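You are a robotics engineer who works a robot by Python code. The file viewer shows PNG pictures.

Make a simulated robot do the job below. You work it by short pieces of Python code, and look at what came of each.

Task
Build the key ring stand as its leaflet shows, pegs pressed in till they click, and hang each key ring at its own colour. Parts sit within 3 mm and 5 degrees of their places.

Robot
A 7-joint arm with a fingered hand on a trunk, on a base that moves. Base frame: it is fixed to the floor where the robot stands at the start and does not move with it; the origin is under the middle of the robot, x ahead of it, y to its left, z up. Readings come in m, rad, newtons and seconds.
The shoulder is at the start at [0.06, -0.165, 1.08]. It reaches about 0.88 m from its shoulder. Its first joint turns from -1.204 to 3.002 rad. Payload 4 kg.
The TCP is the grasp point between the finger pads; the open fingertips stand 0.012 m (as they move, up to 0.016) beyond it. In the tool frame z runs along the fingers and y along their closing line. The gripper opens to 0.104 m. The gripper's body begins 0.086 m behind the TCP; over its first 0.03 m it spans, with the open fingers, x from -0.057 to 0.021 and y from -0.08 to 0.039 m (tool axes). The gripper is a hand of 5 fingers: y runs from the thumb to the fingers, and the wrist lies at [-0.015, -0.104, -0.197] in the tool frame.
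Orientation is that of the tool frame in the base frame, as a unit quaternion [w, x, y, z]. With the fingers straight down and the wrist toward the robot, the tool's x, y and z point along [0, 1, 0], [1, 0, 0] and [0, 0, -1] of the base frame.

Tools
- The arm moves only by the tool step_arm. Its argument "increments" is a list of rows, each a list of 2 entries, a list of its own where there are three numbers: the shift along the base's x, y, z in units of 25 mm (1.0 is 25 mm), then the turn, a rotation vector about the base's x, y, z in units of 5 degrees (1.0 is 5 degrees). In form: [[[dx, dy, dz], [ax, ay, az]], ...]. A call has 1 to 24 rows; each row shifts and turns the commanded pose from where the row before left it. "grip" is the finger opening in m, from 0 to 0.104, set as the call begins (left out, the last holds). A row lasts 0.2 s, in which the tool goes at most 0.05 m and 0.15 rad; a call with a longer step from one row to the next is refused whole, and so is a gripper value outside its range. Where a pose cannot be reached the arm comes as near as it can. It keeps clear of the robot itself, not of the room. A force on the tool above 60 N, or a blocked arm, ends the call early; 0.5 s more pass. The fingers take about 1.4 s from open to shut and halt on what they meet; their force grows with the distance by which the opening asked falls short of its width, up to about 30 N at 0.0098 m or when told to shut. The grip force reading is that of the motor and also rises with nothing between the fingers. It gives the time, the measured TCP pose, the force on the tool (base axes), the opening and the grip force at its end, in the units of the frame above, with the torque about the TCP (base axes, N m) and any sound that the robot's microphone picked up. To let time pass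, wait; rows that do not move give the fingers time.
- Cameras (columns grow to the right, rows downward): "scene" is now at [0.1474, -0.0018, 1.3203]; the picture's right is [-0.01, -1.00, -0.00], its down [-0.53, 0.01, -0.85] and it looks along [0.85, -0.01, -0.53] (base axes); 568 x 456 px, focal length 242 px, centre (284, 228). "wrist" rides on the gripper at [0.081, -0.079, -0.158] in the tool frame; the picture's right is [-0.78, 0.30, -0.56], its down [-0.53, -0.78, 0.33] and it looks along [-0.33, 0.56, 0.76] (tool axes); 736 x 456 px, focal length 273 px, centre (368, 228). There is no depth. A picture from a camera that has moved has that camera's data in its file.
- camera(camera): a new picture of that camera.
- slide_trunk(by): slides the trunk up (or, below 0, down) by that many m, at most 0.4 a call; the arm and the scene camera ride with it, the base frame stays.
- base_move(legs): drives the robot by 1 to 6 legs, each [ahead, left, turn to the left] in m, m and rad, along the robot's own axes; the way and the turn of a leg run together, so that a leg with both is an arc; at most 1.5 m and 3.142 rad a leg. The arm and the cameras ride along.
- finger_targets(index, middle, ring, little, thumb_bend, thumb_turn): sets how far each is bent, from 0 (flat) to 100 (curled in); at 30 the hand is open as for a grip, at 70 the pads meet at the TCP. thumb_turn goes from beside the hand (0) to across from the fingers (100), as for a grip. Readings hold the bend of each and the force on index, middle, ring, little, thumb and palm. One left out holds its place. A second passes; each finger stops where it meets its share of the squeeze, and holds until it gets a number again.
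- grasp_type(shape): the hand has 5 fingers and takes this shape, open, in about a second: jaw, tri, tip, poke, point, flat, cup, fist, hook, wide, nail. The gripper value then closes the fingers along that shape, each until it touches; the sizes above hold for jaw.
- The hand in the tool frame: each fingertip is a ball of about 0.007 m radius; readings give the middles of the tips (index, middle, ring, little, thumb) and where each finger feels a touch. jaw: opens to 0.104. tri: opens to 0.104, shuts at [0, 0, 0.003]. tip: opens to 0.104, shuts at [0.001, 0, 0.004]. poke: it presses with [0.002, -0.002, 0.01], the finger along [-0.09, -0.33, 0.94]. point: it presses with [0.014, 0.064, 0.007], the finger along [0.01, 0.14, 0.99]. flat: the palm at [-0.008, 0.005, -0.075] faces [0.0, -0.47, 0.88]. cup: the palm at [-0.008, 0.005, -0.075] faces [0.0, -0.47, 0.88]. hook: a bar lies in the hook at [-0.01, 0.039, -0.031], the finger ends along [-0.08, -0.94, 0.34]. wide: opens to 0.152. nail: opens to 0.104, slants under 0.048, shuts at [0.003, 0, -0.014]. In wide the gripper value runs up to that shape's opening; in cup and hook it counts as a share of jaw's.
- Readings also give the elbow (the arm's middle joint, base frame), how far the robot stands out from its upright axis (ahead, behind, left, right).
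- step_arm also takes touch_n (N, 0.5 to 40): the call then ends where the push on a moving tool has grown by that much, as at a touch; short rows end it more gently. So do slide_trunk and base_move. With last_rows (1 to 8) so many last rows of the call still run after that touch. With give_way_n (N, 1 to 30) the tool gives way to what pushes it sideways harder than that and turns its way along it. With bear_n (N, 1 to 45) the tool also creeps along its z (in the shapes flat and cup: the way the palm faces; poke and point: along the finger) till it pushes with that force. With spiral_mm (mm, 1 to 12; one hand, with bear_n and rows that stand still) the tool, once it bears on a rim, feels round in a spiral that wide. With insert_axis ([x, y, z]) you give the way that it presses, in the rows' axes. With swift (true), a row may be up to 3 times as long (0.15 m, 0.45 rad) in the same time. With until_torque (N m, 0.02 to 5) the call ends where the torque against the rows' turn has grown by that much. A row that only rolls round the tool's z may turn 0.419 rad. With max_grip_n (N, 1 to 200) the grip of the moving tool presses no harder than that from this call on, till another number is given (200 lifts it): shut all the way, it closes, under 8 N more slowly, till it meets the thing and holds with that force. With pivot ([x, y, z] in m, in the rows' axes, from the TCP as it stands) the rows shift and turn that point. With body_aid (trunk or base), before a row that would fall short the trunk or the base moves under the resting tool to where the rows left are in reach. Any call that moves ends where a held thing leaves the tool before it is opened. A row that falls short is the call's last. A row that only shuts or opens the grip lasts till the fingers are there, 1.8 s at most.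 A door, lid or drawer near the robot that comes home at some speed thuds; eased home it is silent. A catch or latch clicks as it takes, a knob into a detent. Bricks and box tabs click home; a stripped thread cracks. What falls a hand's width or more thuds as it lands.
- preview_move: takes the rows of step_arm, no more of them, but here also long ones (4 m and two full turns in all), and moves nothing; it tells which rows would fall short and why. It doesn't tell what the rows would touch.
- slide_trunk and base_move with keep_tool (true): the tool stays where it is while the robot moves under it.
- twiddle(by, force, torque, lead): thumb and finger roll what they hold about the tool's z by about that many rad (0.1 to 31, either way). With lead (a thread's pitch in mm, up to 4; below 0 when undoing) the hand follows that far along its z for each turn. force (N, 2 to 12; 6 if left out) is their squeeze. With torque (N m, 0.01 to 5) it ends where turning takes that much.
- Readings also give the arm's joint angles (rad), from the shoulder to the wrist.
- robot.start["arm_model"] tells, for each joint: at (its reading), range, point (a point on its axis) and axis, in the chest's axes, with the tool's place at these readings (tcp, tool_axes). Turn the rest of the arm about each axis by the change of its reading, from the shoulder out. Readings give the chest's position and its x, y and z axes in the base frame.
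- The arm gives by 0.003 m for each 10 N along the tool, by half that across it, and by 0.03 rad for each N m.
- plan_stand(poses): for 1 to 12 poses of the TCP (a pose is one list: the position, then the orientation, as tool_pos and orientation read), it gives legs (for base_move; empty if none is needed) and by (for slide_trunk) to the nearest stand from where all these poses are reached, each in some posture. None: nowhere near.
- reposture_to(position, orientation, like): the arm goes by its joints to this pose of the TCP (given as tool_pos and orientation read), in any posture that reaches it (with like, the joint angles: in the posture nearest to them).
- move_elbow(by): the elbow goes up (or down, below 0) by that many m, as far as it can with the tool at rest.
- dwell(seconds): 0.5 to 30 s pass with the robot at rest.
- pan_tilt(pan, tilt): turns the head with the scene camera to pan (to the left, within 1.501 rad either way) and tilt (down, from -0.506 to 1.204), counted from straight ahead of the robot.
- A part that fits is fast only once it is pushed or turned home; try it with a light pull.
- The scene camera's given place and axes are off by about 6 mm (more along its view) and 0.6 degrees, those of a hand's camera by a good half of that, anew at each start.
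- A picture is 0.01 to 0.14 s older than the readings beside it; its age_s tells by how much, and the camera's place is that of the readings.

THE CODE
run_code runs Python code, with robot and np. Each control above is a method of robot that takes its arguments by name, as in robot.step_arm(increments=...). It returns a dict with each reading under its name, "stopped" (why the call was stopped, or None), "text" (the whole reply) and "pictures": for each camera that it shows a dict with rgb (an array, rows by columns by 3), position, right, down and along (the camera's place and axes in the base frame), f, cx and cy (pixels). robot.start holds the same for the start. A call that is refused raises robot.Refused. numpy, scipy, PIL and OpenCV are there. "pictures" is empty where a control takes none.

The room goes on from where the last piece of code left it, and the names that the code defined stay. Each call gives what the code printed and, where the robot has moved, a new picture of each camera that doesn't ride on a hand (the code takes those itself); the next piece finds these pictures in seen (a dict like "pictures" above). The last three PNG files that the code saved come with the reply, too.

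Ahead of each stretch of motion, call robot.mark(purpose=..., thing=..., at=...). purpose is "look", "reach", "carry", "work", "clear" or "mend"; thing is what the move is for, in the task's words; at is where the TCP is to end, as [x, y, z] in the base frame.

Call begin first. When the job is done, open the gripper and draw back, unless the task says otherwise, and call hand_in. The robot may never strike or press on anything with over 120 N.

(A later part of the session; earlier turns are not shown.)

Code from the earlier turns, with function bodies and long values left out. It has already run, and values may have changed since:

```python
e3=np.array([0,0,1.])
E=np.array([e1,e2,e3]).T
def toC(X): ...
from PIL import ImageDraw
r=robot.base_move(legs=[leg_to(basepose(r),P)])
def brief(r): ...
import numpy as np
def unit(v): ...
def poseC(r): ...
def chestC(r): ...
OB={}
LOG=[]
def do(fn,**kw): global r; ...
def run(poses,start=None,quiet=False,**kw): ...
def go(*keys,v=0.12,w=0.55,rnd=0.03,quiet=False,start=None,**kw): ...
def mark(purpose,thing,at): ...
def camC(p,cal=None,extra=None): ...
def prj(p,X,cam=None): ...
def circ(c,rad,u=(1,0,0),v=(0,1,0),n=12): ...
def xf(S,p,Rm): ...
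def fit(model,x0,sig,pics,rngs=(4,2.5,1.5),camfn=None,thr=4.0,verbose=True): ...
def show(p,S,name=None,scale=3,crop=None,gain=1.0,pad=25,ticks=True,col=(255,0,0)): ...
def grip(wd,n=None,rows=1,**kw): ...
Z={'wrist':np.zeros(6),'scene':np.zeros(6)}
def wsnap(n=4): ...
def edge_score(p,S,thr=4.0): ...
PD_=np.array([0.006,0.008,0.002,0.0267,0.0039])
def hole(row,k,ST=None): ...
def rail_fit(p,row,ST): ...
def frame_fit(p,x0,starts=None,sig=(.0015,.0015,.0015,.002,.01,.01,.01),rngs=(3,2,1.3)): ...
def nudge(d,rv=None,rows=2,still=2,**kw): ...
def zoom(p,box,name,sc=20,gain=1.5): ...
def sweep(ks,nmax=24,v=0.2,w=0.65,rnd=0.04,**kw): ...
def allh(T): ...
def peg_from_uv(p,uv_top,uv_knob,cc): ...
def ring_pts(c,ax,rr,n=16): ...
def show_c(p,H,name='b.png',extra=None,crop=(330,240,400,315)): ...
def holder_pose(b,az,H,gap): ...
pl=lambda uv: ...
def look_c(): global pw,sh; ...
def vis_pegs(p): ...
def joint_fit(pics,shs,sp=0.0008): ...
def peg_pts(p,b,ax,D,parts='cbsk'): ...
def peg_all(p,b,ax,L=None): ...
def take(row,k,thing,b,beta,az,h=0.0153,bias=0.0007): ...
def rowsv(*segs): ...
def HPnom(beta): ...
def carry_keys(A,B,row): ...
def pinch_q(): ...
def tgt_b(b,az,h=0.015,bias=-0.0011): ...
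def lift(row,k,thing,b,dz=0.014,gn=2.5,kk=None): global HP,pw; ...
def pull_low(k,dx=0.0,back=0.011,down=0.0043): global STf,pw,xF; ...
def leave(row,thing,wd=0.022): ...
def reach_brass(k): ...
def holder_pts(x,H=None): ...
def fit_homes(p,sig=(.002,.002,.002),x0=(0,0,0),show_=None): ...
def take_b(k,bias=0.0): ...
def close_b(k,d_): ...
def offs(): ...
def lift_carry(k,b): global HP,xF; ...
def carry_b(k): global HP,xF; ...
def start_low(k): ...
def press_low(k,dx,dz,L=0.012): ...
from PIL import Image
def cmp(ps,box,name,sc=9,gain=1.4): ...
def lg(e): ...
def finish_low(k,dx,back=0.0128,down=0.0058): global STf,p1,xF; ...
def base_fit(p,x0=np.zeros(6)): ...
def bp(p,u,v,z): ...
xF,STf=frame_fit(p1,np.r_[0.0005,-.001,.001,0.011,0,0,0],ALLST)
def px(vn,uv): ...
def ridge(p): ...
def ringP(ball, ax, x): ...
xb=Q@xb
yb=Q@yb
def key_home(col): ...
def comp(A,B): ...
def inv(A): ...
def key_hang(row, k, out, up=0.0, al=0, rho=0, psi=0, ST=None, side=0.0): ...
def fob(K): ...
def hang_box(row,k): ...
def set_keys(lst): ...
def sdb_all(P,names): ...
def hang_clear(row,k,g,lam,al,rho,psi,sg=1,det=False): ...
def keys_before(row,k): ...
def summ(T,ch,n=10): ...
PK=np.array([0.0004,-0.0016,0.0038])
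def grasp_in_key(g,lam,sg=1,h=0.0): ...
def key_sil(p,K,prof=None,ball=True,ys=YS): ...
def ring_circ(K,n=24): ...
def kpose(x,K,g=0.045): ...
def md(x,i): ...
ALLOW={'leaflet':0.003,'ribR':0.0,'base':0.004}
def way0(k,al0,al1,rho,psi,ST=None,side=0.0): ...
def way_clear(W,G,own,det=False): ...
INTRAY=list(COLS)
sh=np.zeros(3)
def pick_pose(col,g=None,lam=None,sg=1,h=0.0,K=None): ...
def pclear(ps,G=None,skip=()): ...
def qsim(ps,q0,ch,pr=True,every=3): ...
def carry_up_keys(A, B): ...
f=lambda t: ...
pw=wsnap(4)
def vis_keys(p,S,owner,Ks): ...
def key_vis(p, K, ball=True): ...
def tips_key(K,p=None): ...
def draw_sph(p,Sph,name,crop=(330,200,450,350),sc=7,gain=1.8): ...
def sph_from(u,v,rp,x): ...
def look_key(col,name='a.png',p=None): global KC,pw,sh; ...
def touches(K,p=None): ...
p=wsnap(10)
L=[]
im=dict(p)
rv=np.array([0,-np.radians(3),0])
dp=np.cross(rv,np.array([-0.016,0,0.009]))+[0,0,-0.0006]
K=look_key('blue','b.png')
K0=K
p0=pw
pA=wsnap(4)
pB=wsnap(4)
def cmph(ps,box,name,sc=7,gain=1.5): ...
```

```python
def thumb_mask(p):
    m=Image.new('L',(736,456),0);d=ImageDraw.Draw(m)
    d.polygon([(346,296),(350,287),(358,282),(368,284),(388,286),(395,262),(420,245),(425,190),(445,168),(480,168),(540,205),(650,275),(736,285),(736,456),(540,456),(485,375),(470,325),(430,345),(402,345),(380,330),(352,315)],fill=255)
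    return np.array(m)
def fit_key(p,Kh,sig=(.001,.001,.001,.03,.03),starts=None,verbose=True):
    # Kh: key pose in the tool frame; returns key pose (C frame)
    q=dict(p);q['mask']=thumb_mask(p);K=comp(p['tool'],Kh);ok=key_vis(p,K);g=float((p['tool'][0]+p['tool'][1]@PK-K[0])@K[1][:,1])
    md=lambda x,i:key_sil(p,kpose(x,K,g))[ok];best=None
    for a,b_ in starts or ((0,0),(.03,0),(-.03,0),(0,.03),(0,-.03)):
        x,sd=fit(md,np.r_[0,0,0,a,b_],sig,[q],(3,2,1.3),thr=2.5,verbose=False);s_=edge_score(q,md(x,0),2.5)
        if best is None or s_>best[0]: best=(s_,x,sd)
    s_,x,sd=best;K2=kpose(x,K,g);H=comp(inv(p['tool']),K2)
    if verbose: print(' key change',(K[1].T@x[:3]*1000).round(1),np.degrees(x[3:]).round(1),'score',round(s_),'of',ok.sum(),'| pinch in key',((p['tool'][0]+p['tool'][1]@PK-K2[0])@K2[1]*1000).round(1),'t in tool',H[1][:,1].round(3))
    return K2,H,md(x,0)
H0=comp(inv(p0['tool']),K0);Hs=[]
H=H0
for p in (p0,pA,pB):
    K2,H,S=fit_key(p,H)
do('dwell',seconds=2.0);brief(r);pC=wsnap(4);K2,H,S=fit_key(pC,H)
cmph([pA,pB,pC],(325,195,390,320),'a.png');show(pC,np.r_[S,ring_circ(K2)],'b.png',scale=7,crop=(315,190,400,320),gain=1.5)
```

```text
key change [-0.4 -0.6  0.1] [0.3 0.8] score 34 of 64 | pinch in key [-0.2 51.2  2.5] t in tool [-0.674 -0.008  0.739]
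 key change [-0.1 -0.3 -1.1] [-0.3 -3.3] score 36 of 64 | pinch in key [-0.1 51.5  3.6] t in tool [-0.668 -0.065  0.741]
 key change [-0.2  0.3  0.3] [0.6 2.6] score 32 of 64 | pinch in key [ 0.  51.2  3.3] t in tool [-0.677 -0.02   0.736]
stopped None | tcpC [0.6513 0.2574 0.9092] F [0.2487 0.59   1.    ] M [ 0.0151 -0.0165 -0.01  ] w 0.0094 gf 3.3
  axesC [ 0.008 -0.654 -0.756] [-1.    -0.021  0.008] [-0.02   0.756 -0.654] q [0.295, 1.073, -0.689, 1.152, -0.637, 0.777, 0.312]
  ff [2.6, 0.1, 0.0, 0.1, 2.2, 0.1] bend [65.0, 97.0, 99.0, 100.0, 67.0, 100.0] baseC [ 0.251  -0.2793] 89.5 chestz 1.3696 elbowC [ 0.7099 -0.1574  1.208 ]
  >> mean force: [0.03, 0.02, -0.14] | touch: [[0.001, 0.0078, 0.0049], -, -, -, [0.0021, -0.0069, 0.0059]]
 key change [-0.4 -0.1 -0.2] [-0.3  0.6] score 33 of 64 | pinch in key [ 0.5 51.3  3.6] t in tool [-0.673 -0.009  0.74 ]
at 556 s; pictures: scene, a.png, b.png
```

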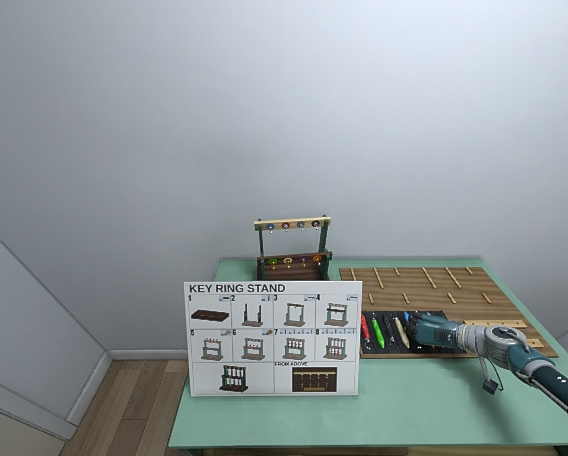

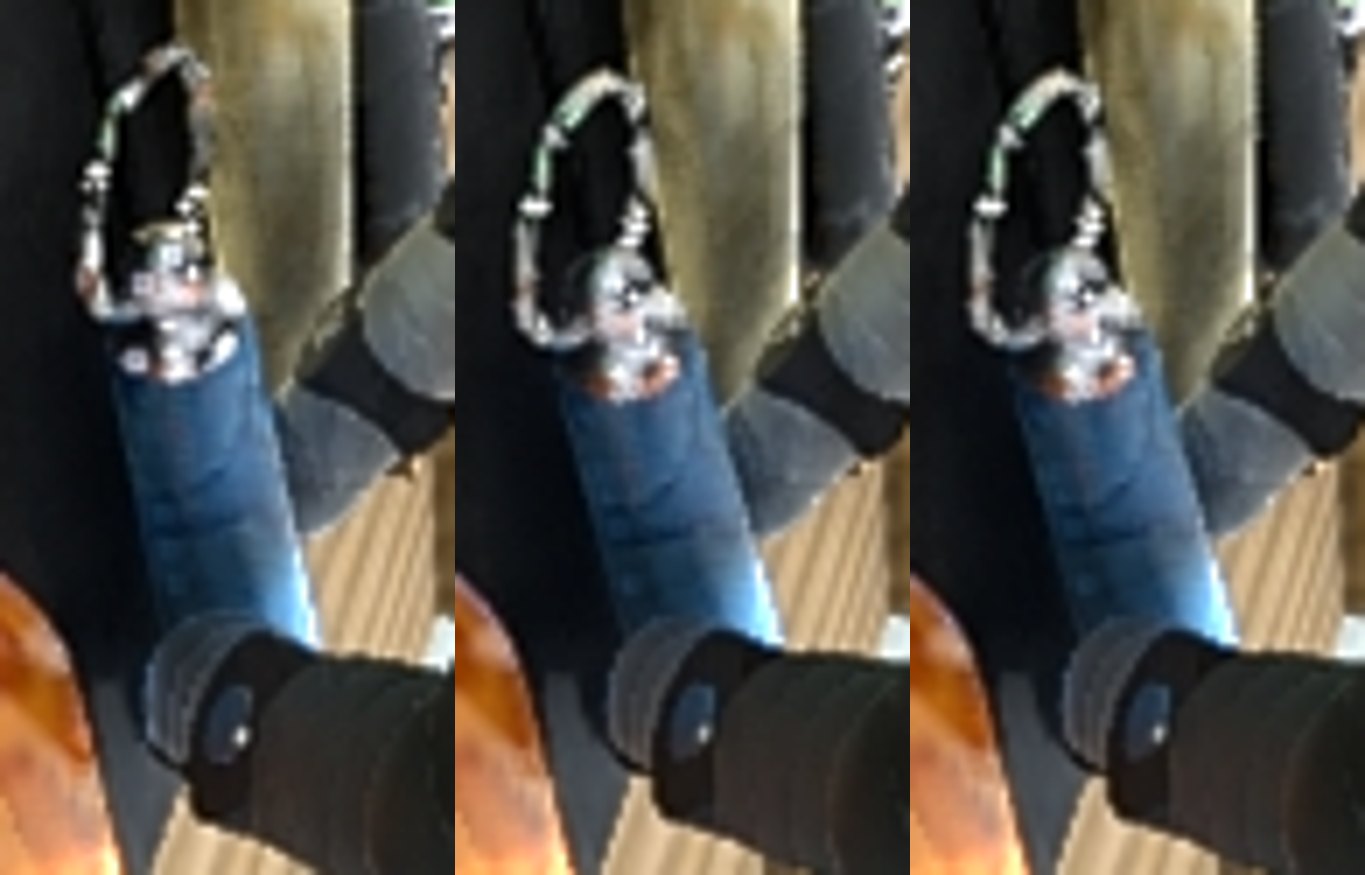

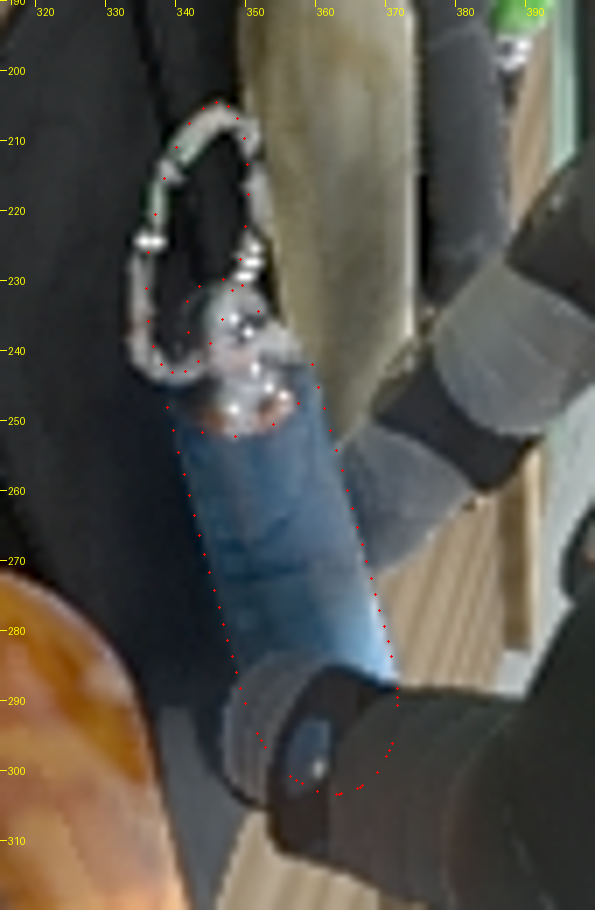

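```python
INTRAY.remove('blue');HK=H
UPP={0:(-5,0,-2,0),1:(-5,0,-2,-3),2:(-5,1,0,-2),3:(-5,2,3,-1)}
def plan_carry_up(k,side=0.013):
    G=inv(HK);A=poseC(r);W=way0(k,*UPP[k],side=side);Bh=comp(W[0],G);Bh=(Bh[0]-yb*0.003+e3*0.002,Bh[1]);f,an=carry_up_keys(A,Bh)
    s0=A[0][0];s1=max(s0-0.03,0.545)
    KK=[(A[0]+[0,0,0.025],A[1]),(np.array([s1,0.335,1.03]),f(0.22)),(np.array([0.515,0.405,1.14]),f(0.62)),(np.array([max(Bh[0][0]+0.07,0.40),0.418,1.15]),f(0.93)),(Bh[0]+xb*0.04-yb*0.014+e3*0.016,Bh[1]),Bh]
    ps=sweep(KK,v=0.17,w=0.62);print(len(ps),np.degrees(an).round(),sorted(pclear(ps[2:],G))[:6]);Q=qsim(ps,r['joint angles'],chestC(r),every=4)
    print(way_clear(W,G,f'sp{k}',True));return ps
keys_before(0,0)
ps=plan_carry_up(0)
```

```text
check: n 26 arm (0.037, 'leaflet', 25) hand (0.026, 'leaflet', 25) ikerr 0.0 jmargin 0.39 q end [ 1.58 -0.01 -2.06  1.19 -2.32  1.59 -0.  ] elbow [0.402 0.12  1.362]
26 184.0 [(0.008, 'fob-sp0', -1, 23), (0.016, 'fob-sp1', -1, 22), (0.021, 'fob-sp3', -1, 19), (0.021, 'sp1', 34, 21), (0.022, 'sp2', 34, 20), (0.033, 'sp3', 34, 18)]
   0 [ 0.31  1.1  -0.7   1.19 -0.65  0.77  0.34] e 0.0000 elb [ 0.72 -0.16  1.21] clr 0.121
   4 [ 0.76  1.11 -0.94  1.27 -1.18  0.96  0.56] e 0.0000 elb [ 0.72 -0.1   1.26] clr 0.228
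   8 [ 1.08  0.98 -1.1   1.32 -1.62  1.25  0.54] e 0.0000 elb [ 0.69 -0.04  1.28] clr 0.175
   12 [ 1.29  0.81 -1.26  1.36 -1.92  1.48  0.38] e 0.0000 elb [0.66 0.02 1.31] clr 0.151
   16 [ 1.42  0.65 -1.45  1.42 -2.19  1.61  0.17] e 0.0000 elb [0.61 0.06 1.33] clr 0.133
   20 [ 1.49  0.5  -1.67  1.49 -2.44  1.66 -0.04] e 0.0000 elb [0.57 0.09 1.34] clr 0.106
   24 [ 1.44  0.09 -1.81  1.26 -2.57  1.71 -0.13] e 0.0000 elb [0.44 0.12 1.32] clr 0.042
   25 [ 1.43  0.04 -1.81  1.19 -2.57  1.7  -0.13] e 0.0000 elb [0.42 0.12 1.32] clr 0.037
[(-0.0028, 'leaflet', 0, 2), (0.0061, 'fob-sp0', -1, 1), (0.0068, 'PL1', 34, 4), (0.0068, 'PL1', 34, 5)]
at 556 s; pictures: none, as the robot has not moved
```

```python
def way0(k,al0,al1,rho,psi,ST=None,side=0.016):
    kh=lambda out,up,al,sd:key_hang(0,k,out,up,al,rho,psi,ST,sd)
    return [kh(0.039,0.036,al0,side),kh(0.036,0.009,al0,side*0.85),kh(0.0355,0.001,al0,0),kh(0.017,0.0,al1,0),kh(0.017,-0.008,al1,0)]
def way_clear(W,G,own,det=False):
    names=[n_ for n_ in OB if n_ not in('wall',)];al=np.array([ALLOW.get(n_,0.004 if n_.startswith('key') else 0) for n_ in names]);res=[]
    Ws=[W[0],((W[0][0]+W[1][0])/2,W[0][1])]+W[1:]
    for i,K in enumerate(Ws):
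        D=sdb_all(allh(comp(K,G)),names)+al[:,None];cf=sdb_all(fob(K),names).min(1)+al
        if i>=4: cf[names.index(own)]=1
        a,j=np.unravel_index(D.argmin(),D.shape);res+=[(round(float(D.min()),4),names[a],int(j),i),(round(float(cf.min()),4),'fob-'+names[cf.argmin()],-1,i)]
    return sorted(res)[:5] if det else min(res)
G=inv(HK)
for k,sd in ((0,0.016),(1,0.016),(2,0.016),(3,-0.016)):
    keys_before(0,k)
    for a in ((-2,0,0,0),(-2,0,0,3),(-2,0,3,0),(-2,0,-3,3),(-2,2,3,-3)): print(k,a,way_clear(way0(k,*a,side=sd),G,f'sp{k}',True)[:4])
keys_before(0,0)
```

```text
0 (-2, 0, 0, 0) [(0.0052, 'PL1', 34, 4), (0.0052, 'PL1', 34, 5), (0.0055, 'fob-sp0', -1, 1), (0.0062, 'fob-sp0', -1, 2)]
0 (-2, 0, 0, 3) [(0.0044, 'PL1', 34, 4), (0.0044, 'PL1', 34, 5), (0.0055, 'fob-sp0', -1, 1), (0.0062, 'fob-sp0', -1, 2)]
0 (-2, 0, 3, 0) [(0.0032, 'PL1', 34, 4), (0.0032, 'PL1', 34, 5), (0.0042, 'fob-sp0', -1, 1), (0.005, 'fob-sp0', -1, 0)]
0 (-2, 0, -3, 3) [(0.0068, 'fob-sp0', -1, 1), (0.0069, 'fob-lowrail', -1, 3), (0.007, 'PL1', 34, 4), (0.007, 'PL1', 34, 5)]
0 (-2, 2, 3, -3) [(0.0042, 'fob-sp0', -1, 1), (0.005, 'fob-sp0', -1, 0), (0.0054, 'fob-sp0', -1, 2), (0.0062, 'PL1', 34, 4)]
1 (-2, 0, 0, 0) [(0.0055, 'fob-sp1', -1, 1), (0.0062, 'fob-sp1', -1, 2), (0.0067, 'fob-sp1', -1, 0), (0.0071, 'fob-lowrail', -1, 3)]
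1 (-2, 0, 0, 3) [(0.0055, 'fob-sp1', -1, 1), (0.0062, 'fob-sp1', -1, 2), (0.0068, 'fob-sp1', -1, 0), (0.0071, 'fob-lowrail', -1, 3)]
1 (-2, 0, 3, 0) [(0.0042, 'fob-sp1', -1, 1), (0.005, 'fob-sp1', -1, 0), (0.0054, 'fob-sp1', -1, 2), (0.0071, 'fob-lowrail', -1, 3)]
1 (-2, 0, -3, 3) [(0.0068, 'fob-sp1', -1, 1), (0.0069, 'fob-lowrail', -1, 3), (0.007, 'fob-sp1', -1, 2), (0.0085, 'fob-sp1', -1, 0)]
1 (-2, 2, 3, -3) [(0.0042, 'fob-sp1', -1, 1), (0.005, 'fob-sp1', -1, 0), (0.0054, 'fob-sp1', -1, 2), (0.0069, 'fob-lowrail', -1, 3)]
2 (-2, 0, 0, 0) [(0.0055, 'fob-sp2', -1, 1), (0.0062, 'fob-sp2', -1, 2), (0.0067, 'fob-sp2', -1, 0), (0.0071, 'fob-lowrail', -1, 3)]
2 (-2, 0, 0, 3) [(0.0055, 'fob-sp2', -1, 1), (0.0062, 'fob-sp2', -1, 2), (0.0068, 'fob-sp2', -1, 0), (0.0071, 'fob-lowrail', -1, 3)]
2 (-2, 0, 3, 0) [(0.0042, 'fob-sp2', -1, 1), (0.005, 'fob-sp2', -1, 0), (0.0054, 'fob-sp2', -1, 2), (0.0071, 'fob-lowrail', -1, 3)]
2 (-2, 0, -3, 3) [(0.0068, 'fob-sp2', -1, 1), (0.0069, 'fob-lowrail', -1, 3), (0.007, 'fob-sp2', -1, 2), (0.0085, 'fob-sp2', -1, 0)]
2 (-2, 2, 3, -3) [(0.0042, 'fob-sp2', -1, 1), (0.005, 'fob-sp2', -1, 0), (0.0054, 'fob-sp2', -1, 2), (0.0069, 'fob-lowrail', -1, 3)]
3 (-2, 0, 0, 0) [(0.0055, 'fob-sp3', -1, 1), (0.0059, 'PR1', 24, 4), (0.0059, 'PR1', 24, 5), (0.0062, 'fob-sp3', -1, 2)]
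3 (-2, 0, 0, 3) [(0.0054, 'fob-sp3', -1, 1), (0.0062, 'fob-sp3', -1, 2), (0.0067, 'PR1', 24, 4), (0.0067, 'PR1', 24, 5)]
3 (-2, 0, 3, 0) [(0.0068, 'fob-sp3', -1, 1), (0.007, 'fob-sp3', -1, 2), (0.0071, 'fob-lowrail', -1, 3), (0.0078, 'key02', 36, 4)]
3 (-2, 0, -3, 3) [(0.0042, 'fob-sp3', -1, 1), (0.0047, 'PR1', 24, 4), (0.0047, 'PR1', 24, 5), (0.005, 'fob-sp3', -1, 0)]
3 (-2, 2, 3, -3) [(0.0068, 'fob-sp3', -1, 1), (0.0069, 'fob-lowrail', -1, 3), (0.007, 'fob-sp3', -1, 2), (0.0085, 'fob-sp3', -1, 0)]
at 556 s; pictures: none, as the robot has not moved
```

```python
UPP={0:(-2,0,-1.5,2),1:(-2,0,-1,0),2:(-2,0,-1,0),3:(-2,0,2,1)};SIDE={0:0.016,1:0.016,2:0.016,3:-0.016}
def plan_carry_up(k):
    G=inv(HK);A=poseC(r);W=way0(k,*UPP[k],side=SIDE[k]);Bh=comp(W[0],G);Bh=(Bh[0]-yb*0.005+e3*0.002,Bh[1]);f,an=carry_up_keys(A,Bh)
    s0=A[0][0];s1=max(s0-0.03,0.545)
    KK=[(A[0]+[0,0,0.025],A[1]),(np.array([s1,0.335,1.03]),f(0.22)),(np.array([0.515,0.405,1.14]),f(0.62)),(np.array([max(Bh[0][0]+0.07,0.40),0.416,1.15]),f(0.93)),(Bh[0]+xb*0.04-yb*0.014+e3*0.016,Bh[1]),Bh]
    ps=sweep(KK,v=0.17,w=0.62);print(len(ps),np.degrees(an).round(),sorted(pclear(ps[2:],G))[:5]);Q=qsim(ps,r['joint angles'],chestC(r),pr=False);print(Q[-1].round(3),'min q6',Q[:,5].min().round(2))
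    return ps
def look_hang(row,k,name='a.png',starts=None):
    global pw,xF,STf,KC,HK
    pw=wsnap(4);KC,HK,S=fit_key(pw,HK)
    q=dict(pw);m=Image.fromarray(pw['mask']);d=ImageDraw.Draw(m);uv=prj(pw,np.array([KC[0],KC[0]+KC[1][:,1]*0.093]));d.line([tuple(uv[0]),tuple(uv[1])],fill=255,width=30);q['mask']=np.array(m);q.pop('_f',None)
    xF,STf=frame_fit(q,xF,starts or [np.r_[dx,dy,dz,0,0,0,0] for dx,dy,dz in ((0,0,0),(0.002,0,0),(-.002,0,0),(0,.002,0),(0,-.002,0),(0,0,.002),(0,0,-.002))])
    hp,n=hole(row,k,STf);Rr=STf[3+row][1][1];c=KC[0]-KC[1][:,1]*0.010
    print(' ring centre vs hole (right,up,out) mm',(Rr.T@(c-hp)*1000).round(1),'fob dir',(Rr.T@KC[1][:,1]).round(3),'normal',(Rr.T@KC[1][:,2]).round(2))
    kn=hp+n*0.0267;oc=camC(pw,Z)[0];v=unit(kn-oc);a=unit(np.cross(v,e3))
    S2=np.r_[S,ring_circ(KC),circ(kn,0.004,a,np.cross(v,a),12),xf(circ([0,0,0],0.0135,n=24),hp,Rr),xf(circ([0,0,0.008],0.006,n=16),hp,Rr)]
    u=prj(pw,np.array([c,hp,kn,KC[0]+KC[1][:,1]*0.05]));lo=u.min(0)-32;hi=u.max(0)+32
    show(pw,S2,name,scale=6,crop=(int(lo[0]),int(lo[1]),int(hi[0]),int(hi[1])),gain=1.2)
ps=plan_carry_up(0)
mark('carry','blue key ring',comp(way0(0,*UPP[0])[-1],inv(HK))[0])
run(ps)
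xF=np.zeros(7);look_hang(0,0)
Image.fromarray(pw['rgb']).resize((1472,912),Image.BICUBIC).save('b.png')
```

```text
check: n 26 arm (0.047, 'leaflet', 25) hand (0.037, 'leaflet', 25) ikerr 0.0 jmargin 0.38 q end [ 1.57 -0.02 -2.03  1.14 -2.28  1.6  -0.06] elbow [0.399 0.12  1.36 ]
26 183.0 [(0.01, 'fob-sp0', -1, 23), (0.013, 'fob-sp1', -1, 22), (0.02, 'sp1', 34, 21), (0.022, 'sp2', 34, 20), (0.023, 'fob-sp3', -1, 19)]
[ 1.439  0.026 -1.802  1.141 -2.51   1.704 -0.165  0.     0.413  0.117  1.32   0.047] min q6 0.77
stopped None | tcpC [0.2454 0.4203 1.1102] F [-0.6064 -0.7952  0.9   ] M [-0.0165 -0.0151  0.04  ] w 0.0093 gf 2.8
  axesC [-0.056  0.719  0.692] [0.998 0.046 0.033] [-0.008  0.693 -0.721] q [1.468, 0.04, -1.84, 1.176, -2.461, 1.695, -0.138]
  ff [2.5, 0.1, 0.0, 0.0, 2.4, 0.1] bend [65.0, 97.0, 99.0, 100.0, 67.0, 100.0] baseC [ 0.251  -0.2793] 89.5 chestz 1.3722 elbowC [0.4154 0.117  1.3322]
  >> touch: [[0.0018, 0.0078, 0.0051], -, -, -, [0.0019, -0.0068, 0.0053]] | joints allow a turn about the tool's z of: [4.014, -1.222]
 key change [0.2 0.3 0.1] [-0.1  0.4] score 26 of 64 | pinch in key [ 0.2 51.   3.5] t in tool [-0.672 -0.003  0.741]
 base shift [ 0.7 -1.2  0.5] yaw -0.1 sway 0.09 rock L,R [0.05 0.12] score 231
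 ring centre vs hole (right,up,out) mm [13.4 39.  44.9] fob dir [ 0.029 -0.999 -0.028] normal [-0.03 -0.03  1.  ]
at 563 s; pictures: scene, a.png, b.png
```

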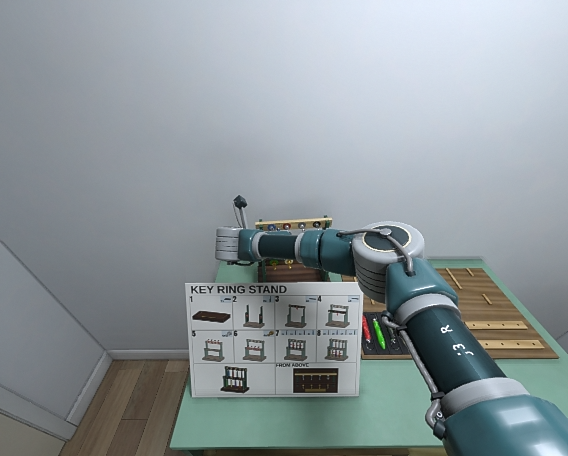

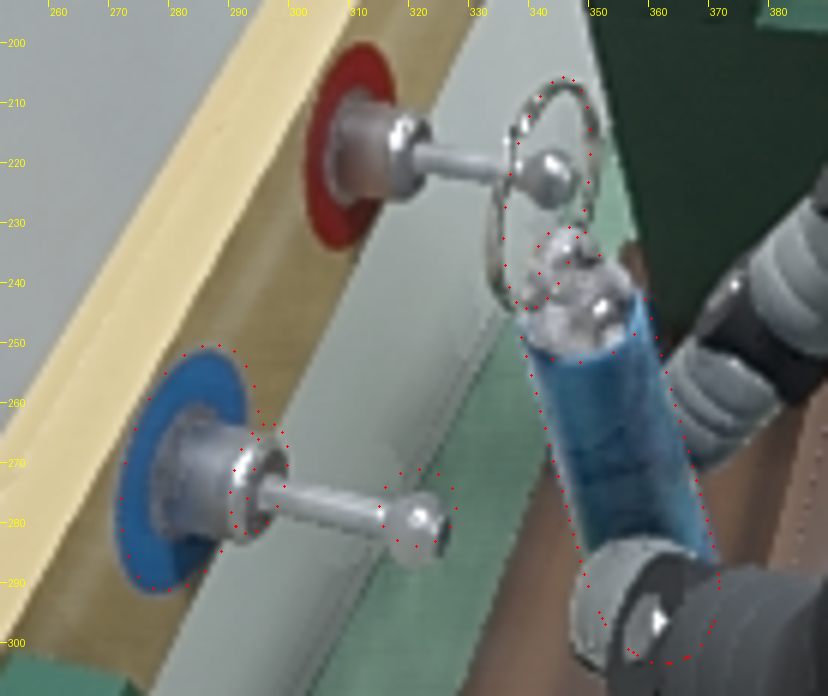

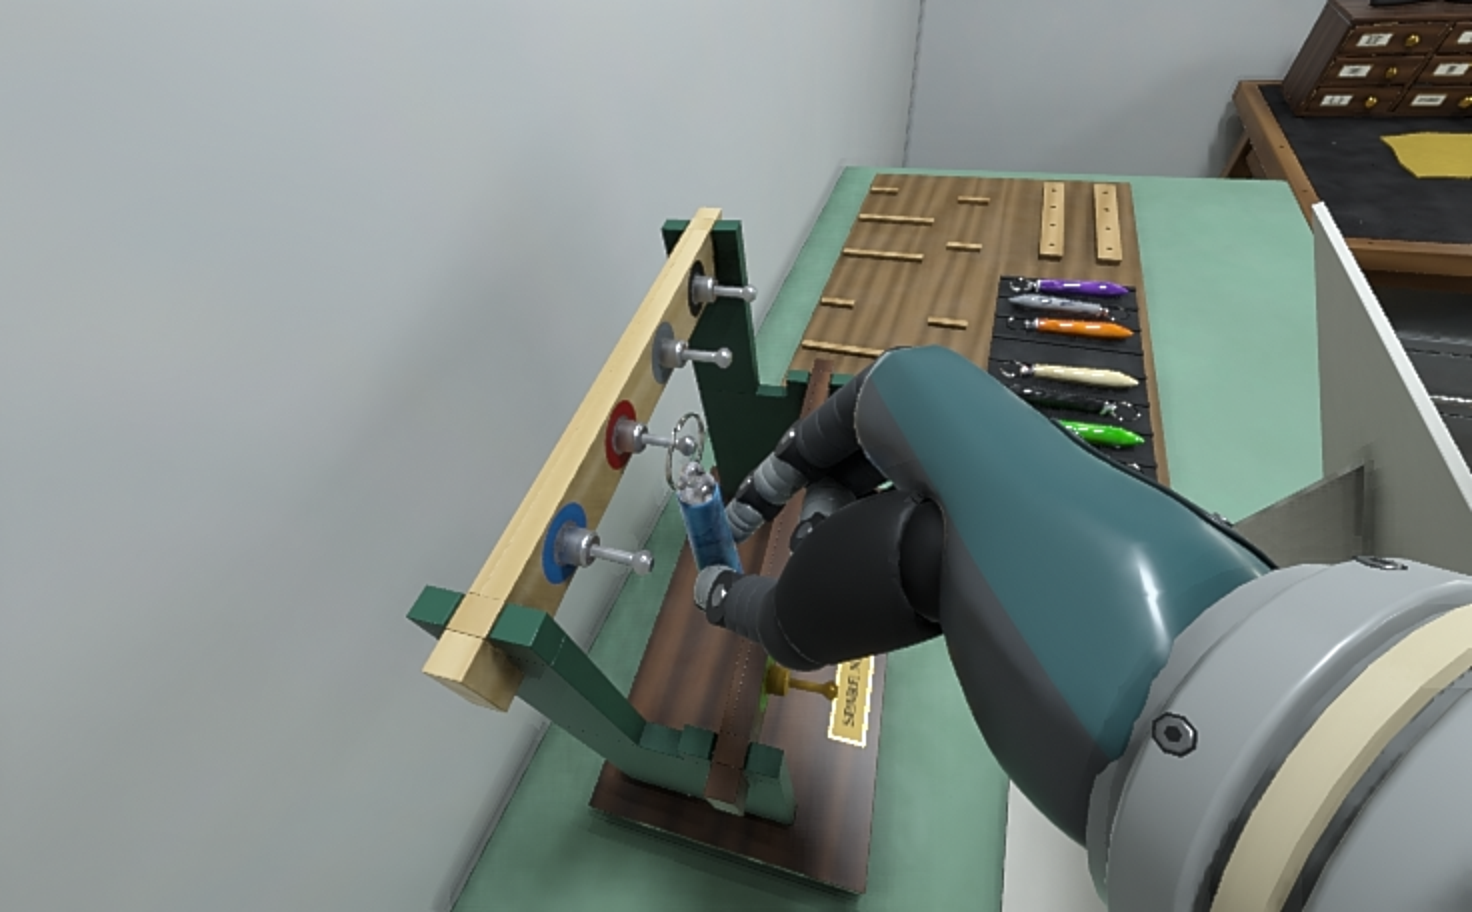

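```python
p=wsnap(8);Ss=[]
for k in range(4):
    hp,n=hole(0,k,STf);S=peg_all(p,hp,n);Ss.append(S);Ss.append(xf(circ([0,0,0],0.0135,n=24),hp,STf[3][1][1]))
show(p,np.concatenate(Ss),'a.png',scale=7,crop=(262,120,390,300),gain=1.2)
```

```text
at 563 s; pictures: a.png
```

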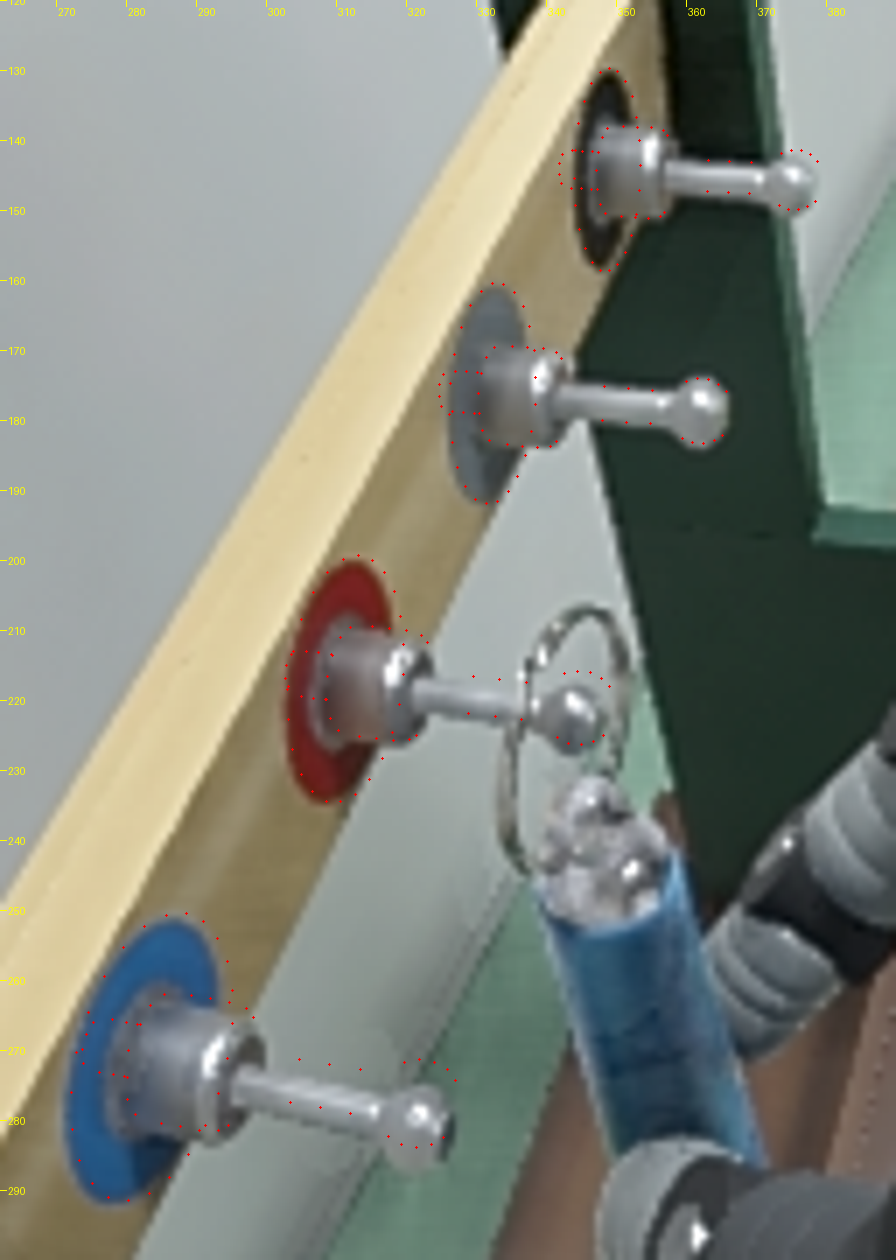

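```python
pH0=p
hp,n=hole(0,0)
for nm,v in list(globals().items()):
    if isinstance(v,dict) and 'rgb' in v and 'position' in v and v['rgb'].shape[1]==736:
        oc,M=camC(v,Z);dep=(hp-oc)@M[:,2]
        if dep>0.03:
            uv=prj(v,hp)[0]
            if 0<uv[0]<736 and 0<uv[1]<456: print(nm,uv.round(),oc.round(3),round(np.linalg.norm(hp-oc),3),unit(hp-oc).round(2))
for i,e in enumerate(LOG):
    d=e[1]
    if 'heard' in d['text'] or (238<d['t']<256): print(i,d['t'],(toC(d['tool_pos'])*1000).round(1),(E.T@np.array(d['ft_force'])).round(1),[l for l in d['text'].split('\n') if 'heard' in l])
for i in range(90,101): d=LOG[i][1];print(i,d['t'],(toC(d['tool_pos'])*1000).round(1),(E.T@np.array(d['ft_force'])).round(1),d['finger forces'][0])
```

```text
pw [283. 272.] [0.163 0.364 1.28 ] 0.192 [ 0.31  0.54 -0.78]
pw0 [474. 137.] [-0.176  0.541  1.299] 0.439 [ 0.91 -0.17 -0.39]
p [283. 272.] [0.163 0.364 1.28 ] 0.192 [ 0.31  0.54 -0.78]
pw3 [469.  62.] [ 0.072 -0.086  1.3  ] 0.598 [ 0.25  0.92 -0.28]
pw8 [342. 279.] [0.321 0.374 1.284] 0.206 [-0.48  0.46 -0.75]
im [526. 162.] [0.736 0.086 0.94 ] 0.667 [-0.77  0.57  0.28]
pw11 [340. 301.] [0.123 0.395 1.338] 0.242 [ 0.41  0.3  -0.86]
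m11 [340. 301.] [0.123 0.395 1.338] 0.242 [ 0.41  0.3  -0.86]
pw12 [372. 310.] [0.102 0.386 1.312] 0.233 [ 0.52  0.35 -0.78]
m12 [372. 310.] [0.102 0.386 1.312] 0.233 [ 0.52  0.35 -0.78]
pw13 [353. 303.] [0.117 0.39  1.341] 0.249 [ 0.42  0.31 -0.85]
pw_a [ 79. 145.] [0.32  0.398 1.329] 0.233 [-0.42  0.3  -0.86]
pw16 [ 67. 122.] [0.306 0.408 1.309] 0.206 [-0.4   0.29 -0.87]
m16 [ 67. 122.] [0.306 0.408 1.309] 0.206 [-0.4   0.29 -0.87]
pA [538. 167.] [0.733 0.085 0.953] 0.662 [-0.77  0.58  0.27]
pw17 [ 47. 153.] [0.335 0.403 1.341] 0.249 [-0.45  0.26 -0.85]
pw21 [447. 276.] [0.389 0.324 1.247] 0.25 [-0.67  0.58 -0.47]
pw13b [353. 303.] [0.117 0.39  1.341] 0.249 [ 0.42  0.31 -0.85]
pw22 [435. 323.] [0.386 0.321 1.211] 0.235 [-0.7   0.63 -0.35]
p8 [370. 333.] [0.361 0.39  1.288] 0.224 [-0.62  0.35 -0.7 ]
pa0 [493.  36.] [0.921 0.01  0.936] 0.857 [-0.81  0.53  0.23]
pa1 [493.  36.] [0.921 0.01  0.936] 0.857 [-0.81  0.53  0.23]
pB [538. 167.] [0.733 0.086 0.953] 0.662 [-0.77  0.58  0.27]
pP [526. 162.] [0.736 0.086 0.94 ] 0.667 [-0.77  0.57  0.28]
p0 [539. 168.] [0.732 0.087 0.946] 0.662 [-0.77  0.57  0.28]
pC [538. 167.] [0.733 0.086 0.953] 0.662 [-0.77  0.58  0.27]
pH0 [283. 272.] [0.163 0.364 1.28 ] 0.192 [ 0.31  0.54 -0.78]
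94 240.1 [ 226.9  454.3 1129.8] [-0.4 -3.1  0. ] []
95 242.4 [ 226.8  459.  1130.7] [ 0.3 -6.7 -0.9] []
96 244.7 [ 225.1  461.6 1130.8] [ 0.9 -8.6  1.3] ['heard: snap']
97 246.8 [ 227.8  454.9 1129.8] [ 0.5 -0.3  0.4] []
98 249.5 [ 245.9  433.5 1142.5] [ 0.4 -0.2 -0.6] []
99 252.7 [ 674.8  353.5 1092.4] [-0.3 -0.5  0.5] []
100 255.6 [896.7 261.2 924.4] [-0.5  0.3 -0.3] []
108 272.5 [ 274.6  465.1 1132.2] [-0.1 -7.5 -0.4] ['heard: snap']
121 301.0 [ 317.8  469.4 1131.7] [ 0.5 -8.8 -1.7] ['heard: snap']
129 322.4 [ 372.9  455.4 1128.3] [ 0.4  0.5 -0.7] ['heard: thud']
150 377.6 [ 369.9  472.5 1130.1] [ 0.3 -9.   0.3] ['heard: snap']
168 417.5 [ 231.6  397.5 1038.8] [ 1.5 -8.9 -1.7] ['heard: snap']
181 447.0 [ 277.9  401.3 1039. ] [ 1.6 -8.7 -1.9] ['heard: snap']
198 483.5 [ 322.7  404.8 1038.2] [  1.3 -10.4  -2.5] ['heard: snap']
90 233.8 [ 226.8  432.9 1129.1] [0.1 0.2 0.1] 3.6
91 235.1 [ 227.   442.5 1129.1] [ 0.7  0.6 -0.3] 3.5
92 236.9 [ 227.1  450.1 1129.6] [-0.9 -1.1  0.4] 3.8
93 237.8 [ 227.5  448.6 1131.8] [ 0.1 -1.1  0.1] 4.0
94 240.1 [ 226.9  454.3 1129.8] [-0.4 -3.1  0. ] 9.7
95 242.4 [ 226.8  459.  1130.7] [ 0.3 -6.7 -0.9] 10.8
96 244.7 [ 225.1  461.6 1130.8] [ 0.9 -8.6  1.3] 10.6
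97 246.8 [ 227.8  454.9 1129.8] [ 0.5 -0.3  0.4] 0.0
98 249.5 [ 245.9  433.5 1142.5] [ 0.4 -0.2 -0.6] 0.1
99 252.7 [ 674.8  353.5 1092.4] [-0.3 -0.5  0.5] 0.0
100 255.6 [896.7 261.2 924.4] [-0.5  0.3 -0.3] 0.0
at 563 s; pictures: none, as the robot has not moved
```

```python
def peg_tilts(ps_,STs,row,ks,thr=2.5):
    out={}
    for k in ks:
        def md(x,i):
            hp,n=hole(row,k,STs[i]);Rr=STs[i][3+row][1][1];ax=unit(Rr@np.array([x[0],x[1],1.0]));return peg_pts(ps_[i],hp+Rr@x[2:5],ax,PD_)
        best=None
        for a,b_ in ((0,0),(-.05,0),(.05,0),(0,-.05),(0,.05),(-.05,-.05)):
            x,sd=fit(md,np.r_[a,b_,0,0,0],[.15,.15,.0003,.0003,.0002],ps_,(3,2,1.3),thr=thr,verbose=False);s_=sum(edge_score(p_,md(x,i),thr) for i,p_ in enumerate(ps_))
            if best is None or s_>best[0]: best=(s_,x,sd)
        s_,x,sd=best;out[k]=x;print(row,k,'tilt right,up deg',np.degrees(x[:2]).round(1),'sd',np.degrees(sd[:2]).round(1),'base',(x[2:]*1000).round(1),'score',round(s_),'of',len(md(x,0))*len(ps_))
    return out
q=dict(pH0);q.pop('_f',None);ST0=rail_fit(q,0,STf)
TL=peg_tilts([pH0],[ST0],0,range(4));print(PD_)
```

```text
fit med|res| px [(0.31, 132)]
 change [-0.9 -0.1  0.2] mm [ 0.61 -0.14 -0.15] deg  sd [0.2 0.2 0.3] [0.28 0.14 0.11]
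0 0 tilt right,up deg [-0.7 -4.5] sd [1.2 2.4] base [ 0. -0.  0.] score 21 of 33
0 1 tilt right,up deg [-3.3  2.3] sd [1.5 1.8] base [ 0.1  0.1 -0. ] score 20 of 33
0 2 tilt right,up deg [-0.1  1.4] sd [2.1 1.8] base [0.1 0.1 0. ] score 21 of 33
0 3 tilt right,up deg [-10.9   4.3] sd [2.  1.4] base [ 0.1  0.2 -0.1] score 18 of 33
[0.006  0.008  0.002  0.0267 0.0039]
at 563 s; pictures: none, as the robot has not moved
```

```python
HPICS=[(pH0,ST0)]
def to_front0(k,off=(0,0)):
    G=inv(HK);W=way0(k,*UPP[k],ST=STf,side=SIDE[k]);o=xb*off[0]+e3*off[1]
    Ts=[comp((K_[0]+o,K_[1]),G) for K_ in W]
    mid=(Ts[0][0]*0.55+Ts[1][0]*0.45,Ts[0][1])
    go(mid,Ts[1],Ts[2],start=pw['tool'],v=0.05,w=0.3,rnd=0.004,quiet=True);brief(r)
    look_hang(0,k)
to_front0(0,(-0.001,-0.0012))
```

```text
stopped None | tcpC [0.2317 0.43   1.0706] F [ 0.2614  0.1779 -0.8   ] M [ 0.0289  0.0082 -0.03  ] w 0.0093 gf 3.1
  axesC [-0.055  0.715  0.697] [0.998 0.045 0.032] [-0.009  0.698 -0.716] q [1.388, -0.037, -1.847, 1.021, -2.517, 1.628, -0.143]
  ff [2.4, 0.0, 0.0, 0.1, 2.3, 0.0] bend [65.0, 97.0, 99.0, 100.0, 67.0, 100.0] baseC [ 0.251  -0.2793] 89.5 chestz 1.3694 elbowC [0.3887 0.1083 1.3021]
  >> touch: [[0.0018, 0.0082, 0.0048], -, -, -, [0.0027, -0.0065, 0.0051]] | joints allow a turn about the tool's z of: [4.014, -1.222]
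 key change [-0.4  0.2 -0.6] [-0.5  0.4] score 29 of 64 | pinch in key [ 0.6 50.7  4.1] t in tool [-0.666  0.004  0.746]
 base shift [ 0.7 -2.6 -0.5] yaw -0.22 sway 0.06 rock L,R [0.07 0.26] score 207
 ring centre vs hole (right,up,out) mm [ 0.8 -0.4 33.6] fob dir [ 0.037 -0.998 -0.044] normal [-0.03 -0.05  1.  ]
at 565 s; pictures: scene, a.png
```

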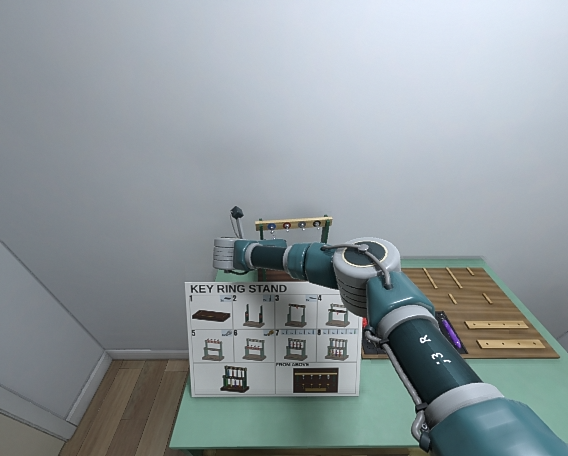

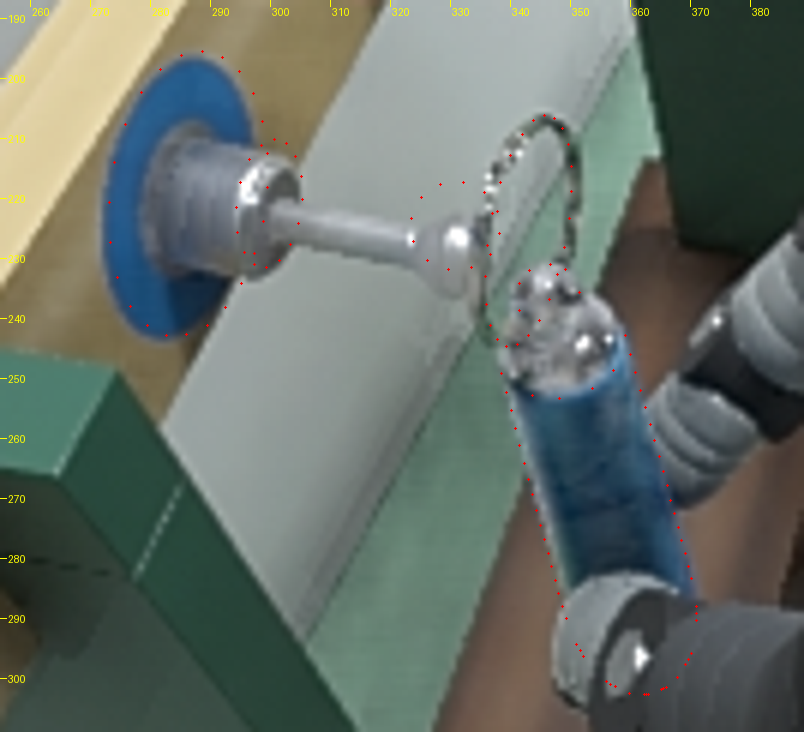

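```python
q=dict(pw);q.pop('_f',None);HPICS.append((pw,rail_fit(q,0,STf)))
def thread0(k,off=(0,0),out=0.0165,row=0,par=None):
    G=inv(HK);par=par or UPP[k];o=xb*off[0]+e3*off[1]
    Ts=[comp((K_[0]+o,K_[1]),G) for K_ in (key_hang(row,k,0.029,0.0,(par[0]+par[1])/2,*par[2:],STf),key_hang(row,k,out+0.001,-0.001,*par[1:],STf),key_hang(row,k,out,-0.0062,*par[1:],STf))]
    go(*Ts,start=pw['tool'],v=0.025,w=0.2,rnd=0.003,quiet=True,touch_n=2.0);brief(r)
    look_hang(row,k)
thread0(0,(-0.001,-0.0008))
```

```text
fit med|res| px [(0.35, 142)]
 change [-0.5  0.4 -0.2] mm [ 0.83 -0.12 -0.28] deg  sd [0.1 0.2 0.2] [0.28 0.1  0.09]
stopped None | tcpC [0.2261 0.4441 1.0645] F [0.6191 0.383  1.2   ] M [-0.0138 -0.0247  0.02  ] w 0.0093 gf 3.0
  axesC [-0.045  0.748  0.662] [0.999 0.045 0.016] [-0.018  0.662 -0.749] q [1.339, -0.084, -1.758, 0.878, -2.559, 1.587, -0.255]
  ff [2.6, 0.1, 0.0, 0.1, 2.4, 0.1] bend [65.0, 97.0, 99.0, 100.0, 67.0, 100.0] baseC [ 0.251  -0.2793] 89.5 chestz 1.3716 elbowC [0.372  0.1061 1.2896]
  >> touch: [[0.0018, 0.007, 0.005], -, -, -, [0.0018, -0.0065, 0.0051]] | joints allow a turn about the tool's z of: [4.014, -1.222]
 key change [-0.3  0.4 -0.1] [-0.5  1.3] score 24 of 64 | pinch in key [ 0.9 50.2  4.2] t in tool [-0.659  0.026  0.751]
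 base shift [-0.1 -0.8 -0.3] yaw -0.28 sway 0.24 rock L,R [0.04 0.13] score 188
 ring centre vs hole (right,up,out) mm [-3.1 -7.5 17.3] fob dir [ 0.044 -0.999 -0.004] normal [-0.03 -0.01  1.  ]
at 566 s; pictures: scene, a.png
```

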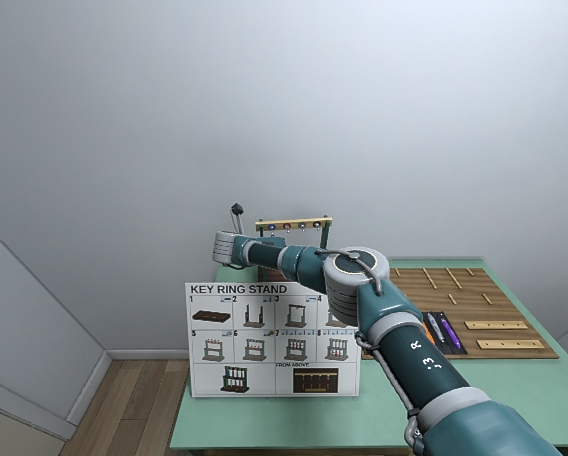

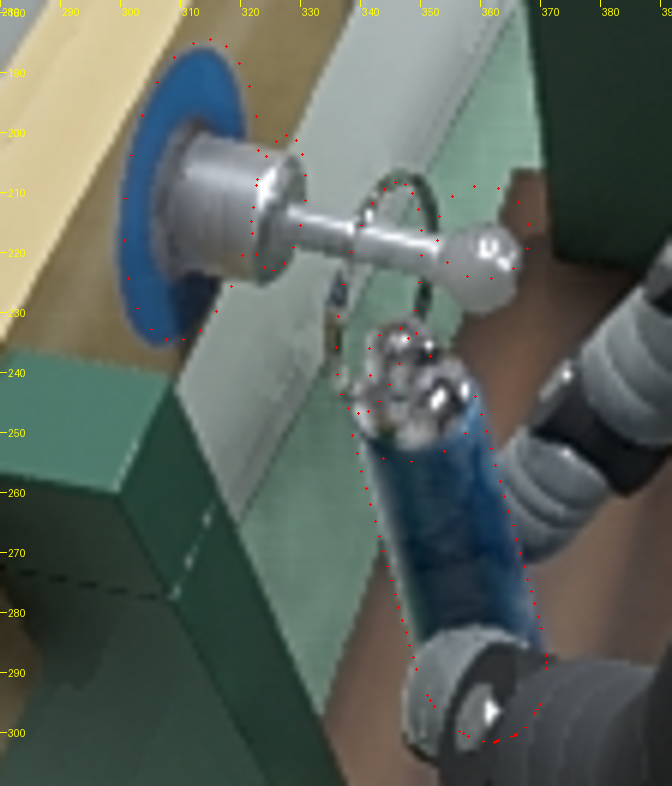

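```python
q=dict(pw);q.pop('_f',None);HPICS.append((pw,rail_fit(q,0,STf)))
def release(thing,adj,back):
    do('step_arm',increments=rowsv((adj,1)));
    B=poseC(r);mark('clear',thing,B[0]+back)
    do('step_arm',increments=rowsv((np.zeros(3),2),(back*0.08,1),(back*0.25,1),(back*0.4,1),(back*0.27,1)),grip=0.026);brief(r)
release('blue key ring',xb*0.0018-e3*0.0012,-yb*0.024+e3*0.028+xb*0.004)
pw=wsnap(1);zoom(pw,(240,170,420,350),'a.png',5,1.2)
do('dwell',seconds=0.5) if False else None
pw=wsnap(6);zoom(pw,(240,170,420,350),'b.png',5,1.2)
```

```text
fit med|res| px [(0.35, 131)]
 change [-0.8  0.4 -0.2] mm [ 0.78 -0.11 -0.04] deg  sd [0.2 0.1 0.2] [0.28 0.11 0.08]
stopped None | tcpC [0.2354 0.4197 1.0923] F [ 0.1234 -0.069  -0.8   ] M [-0.0151  0.0165 -0.04  ] w 0.0253 gf 0.0
  axesC [-0.044  0.746  0.664] [0.999 0.045 0.016] [-0.019  0.664 -0.748] q [1.422, 0.007, -1.803, 1.108, -2.475, 1.684, -0.178]
  ff [0.1, 0.0, 0.0, 0.1, 0.0, 0.0] bend [59.0, 93.0, 95.0, 96.0, 60.0, 100.0] baseC [ 0.251  -0.2793] 89.5 chestz 1.3704 elbowC [0.4035 0.1153 1.316 ]
  >> joints allow a turn about the tool's z of: [4.014, -1.396]
at 569 s; pictures: scene, a.png, b.png
```

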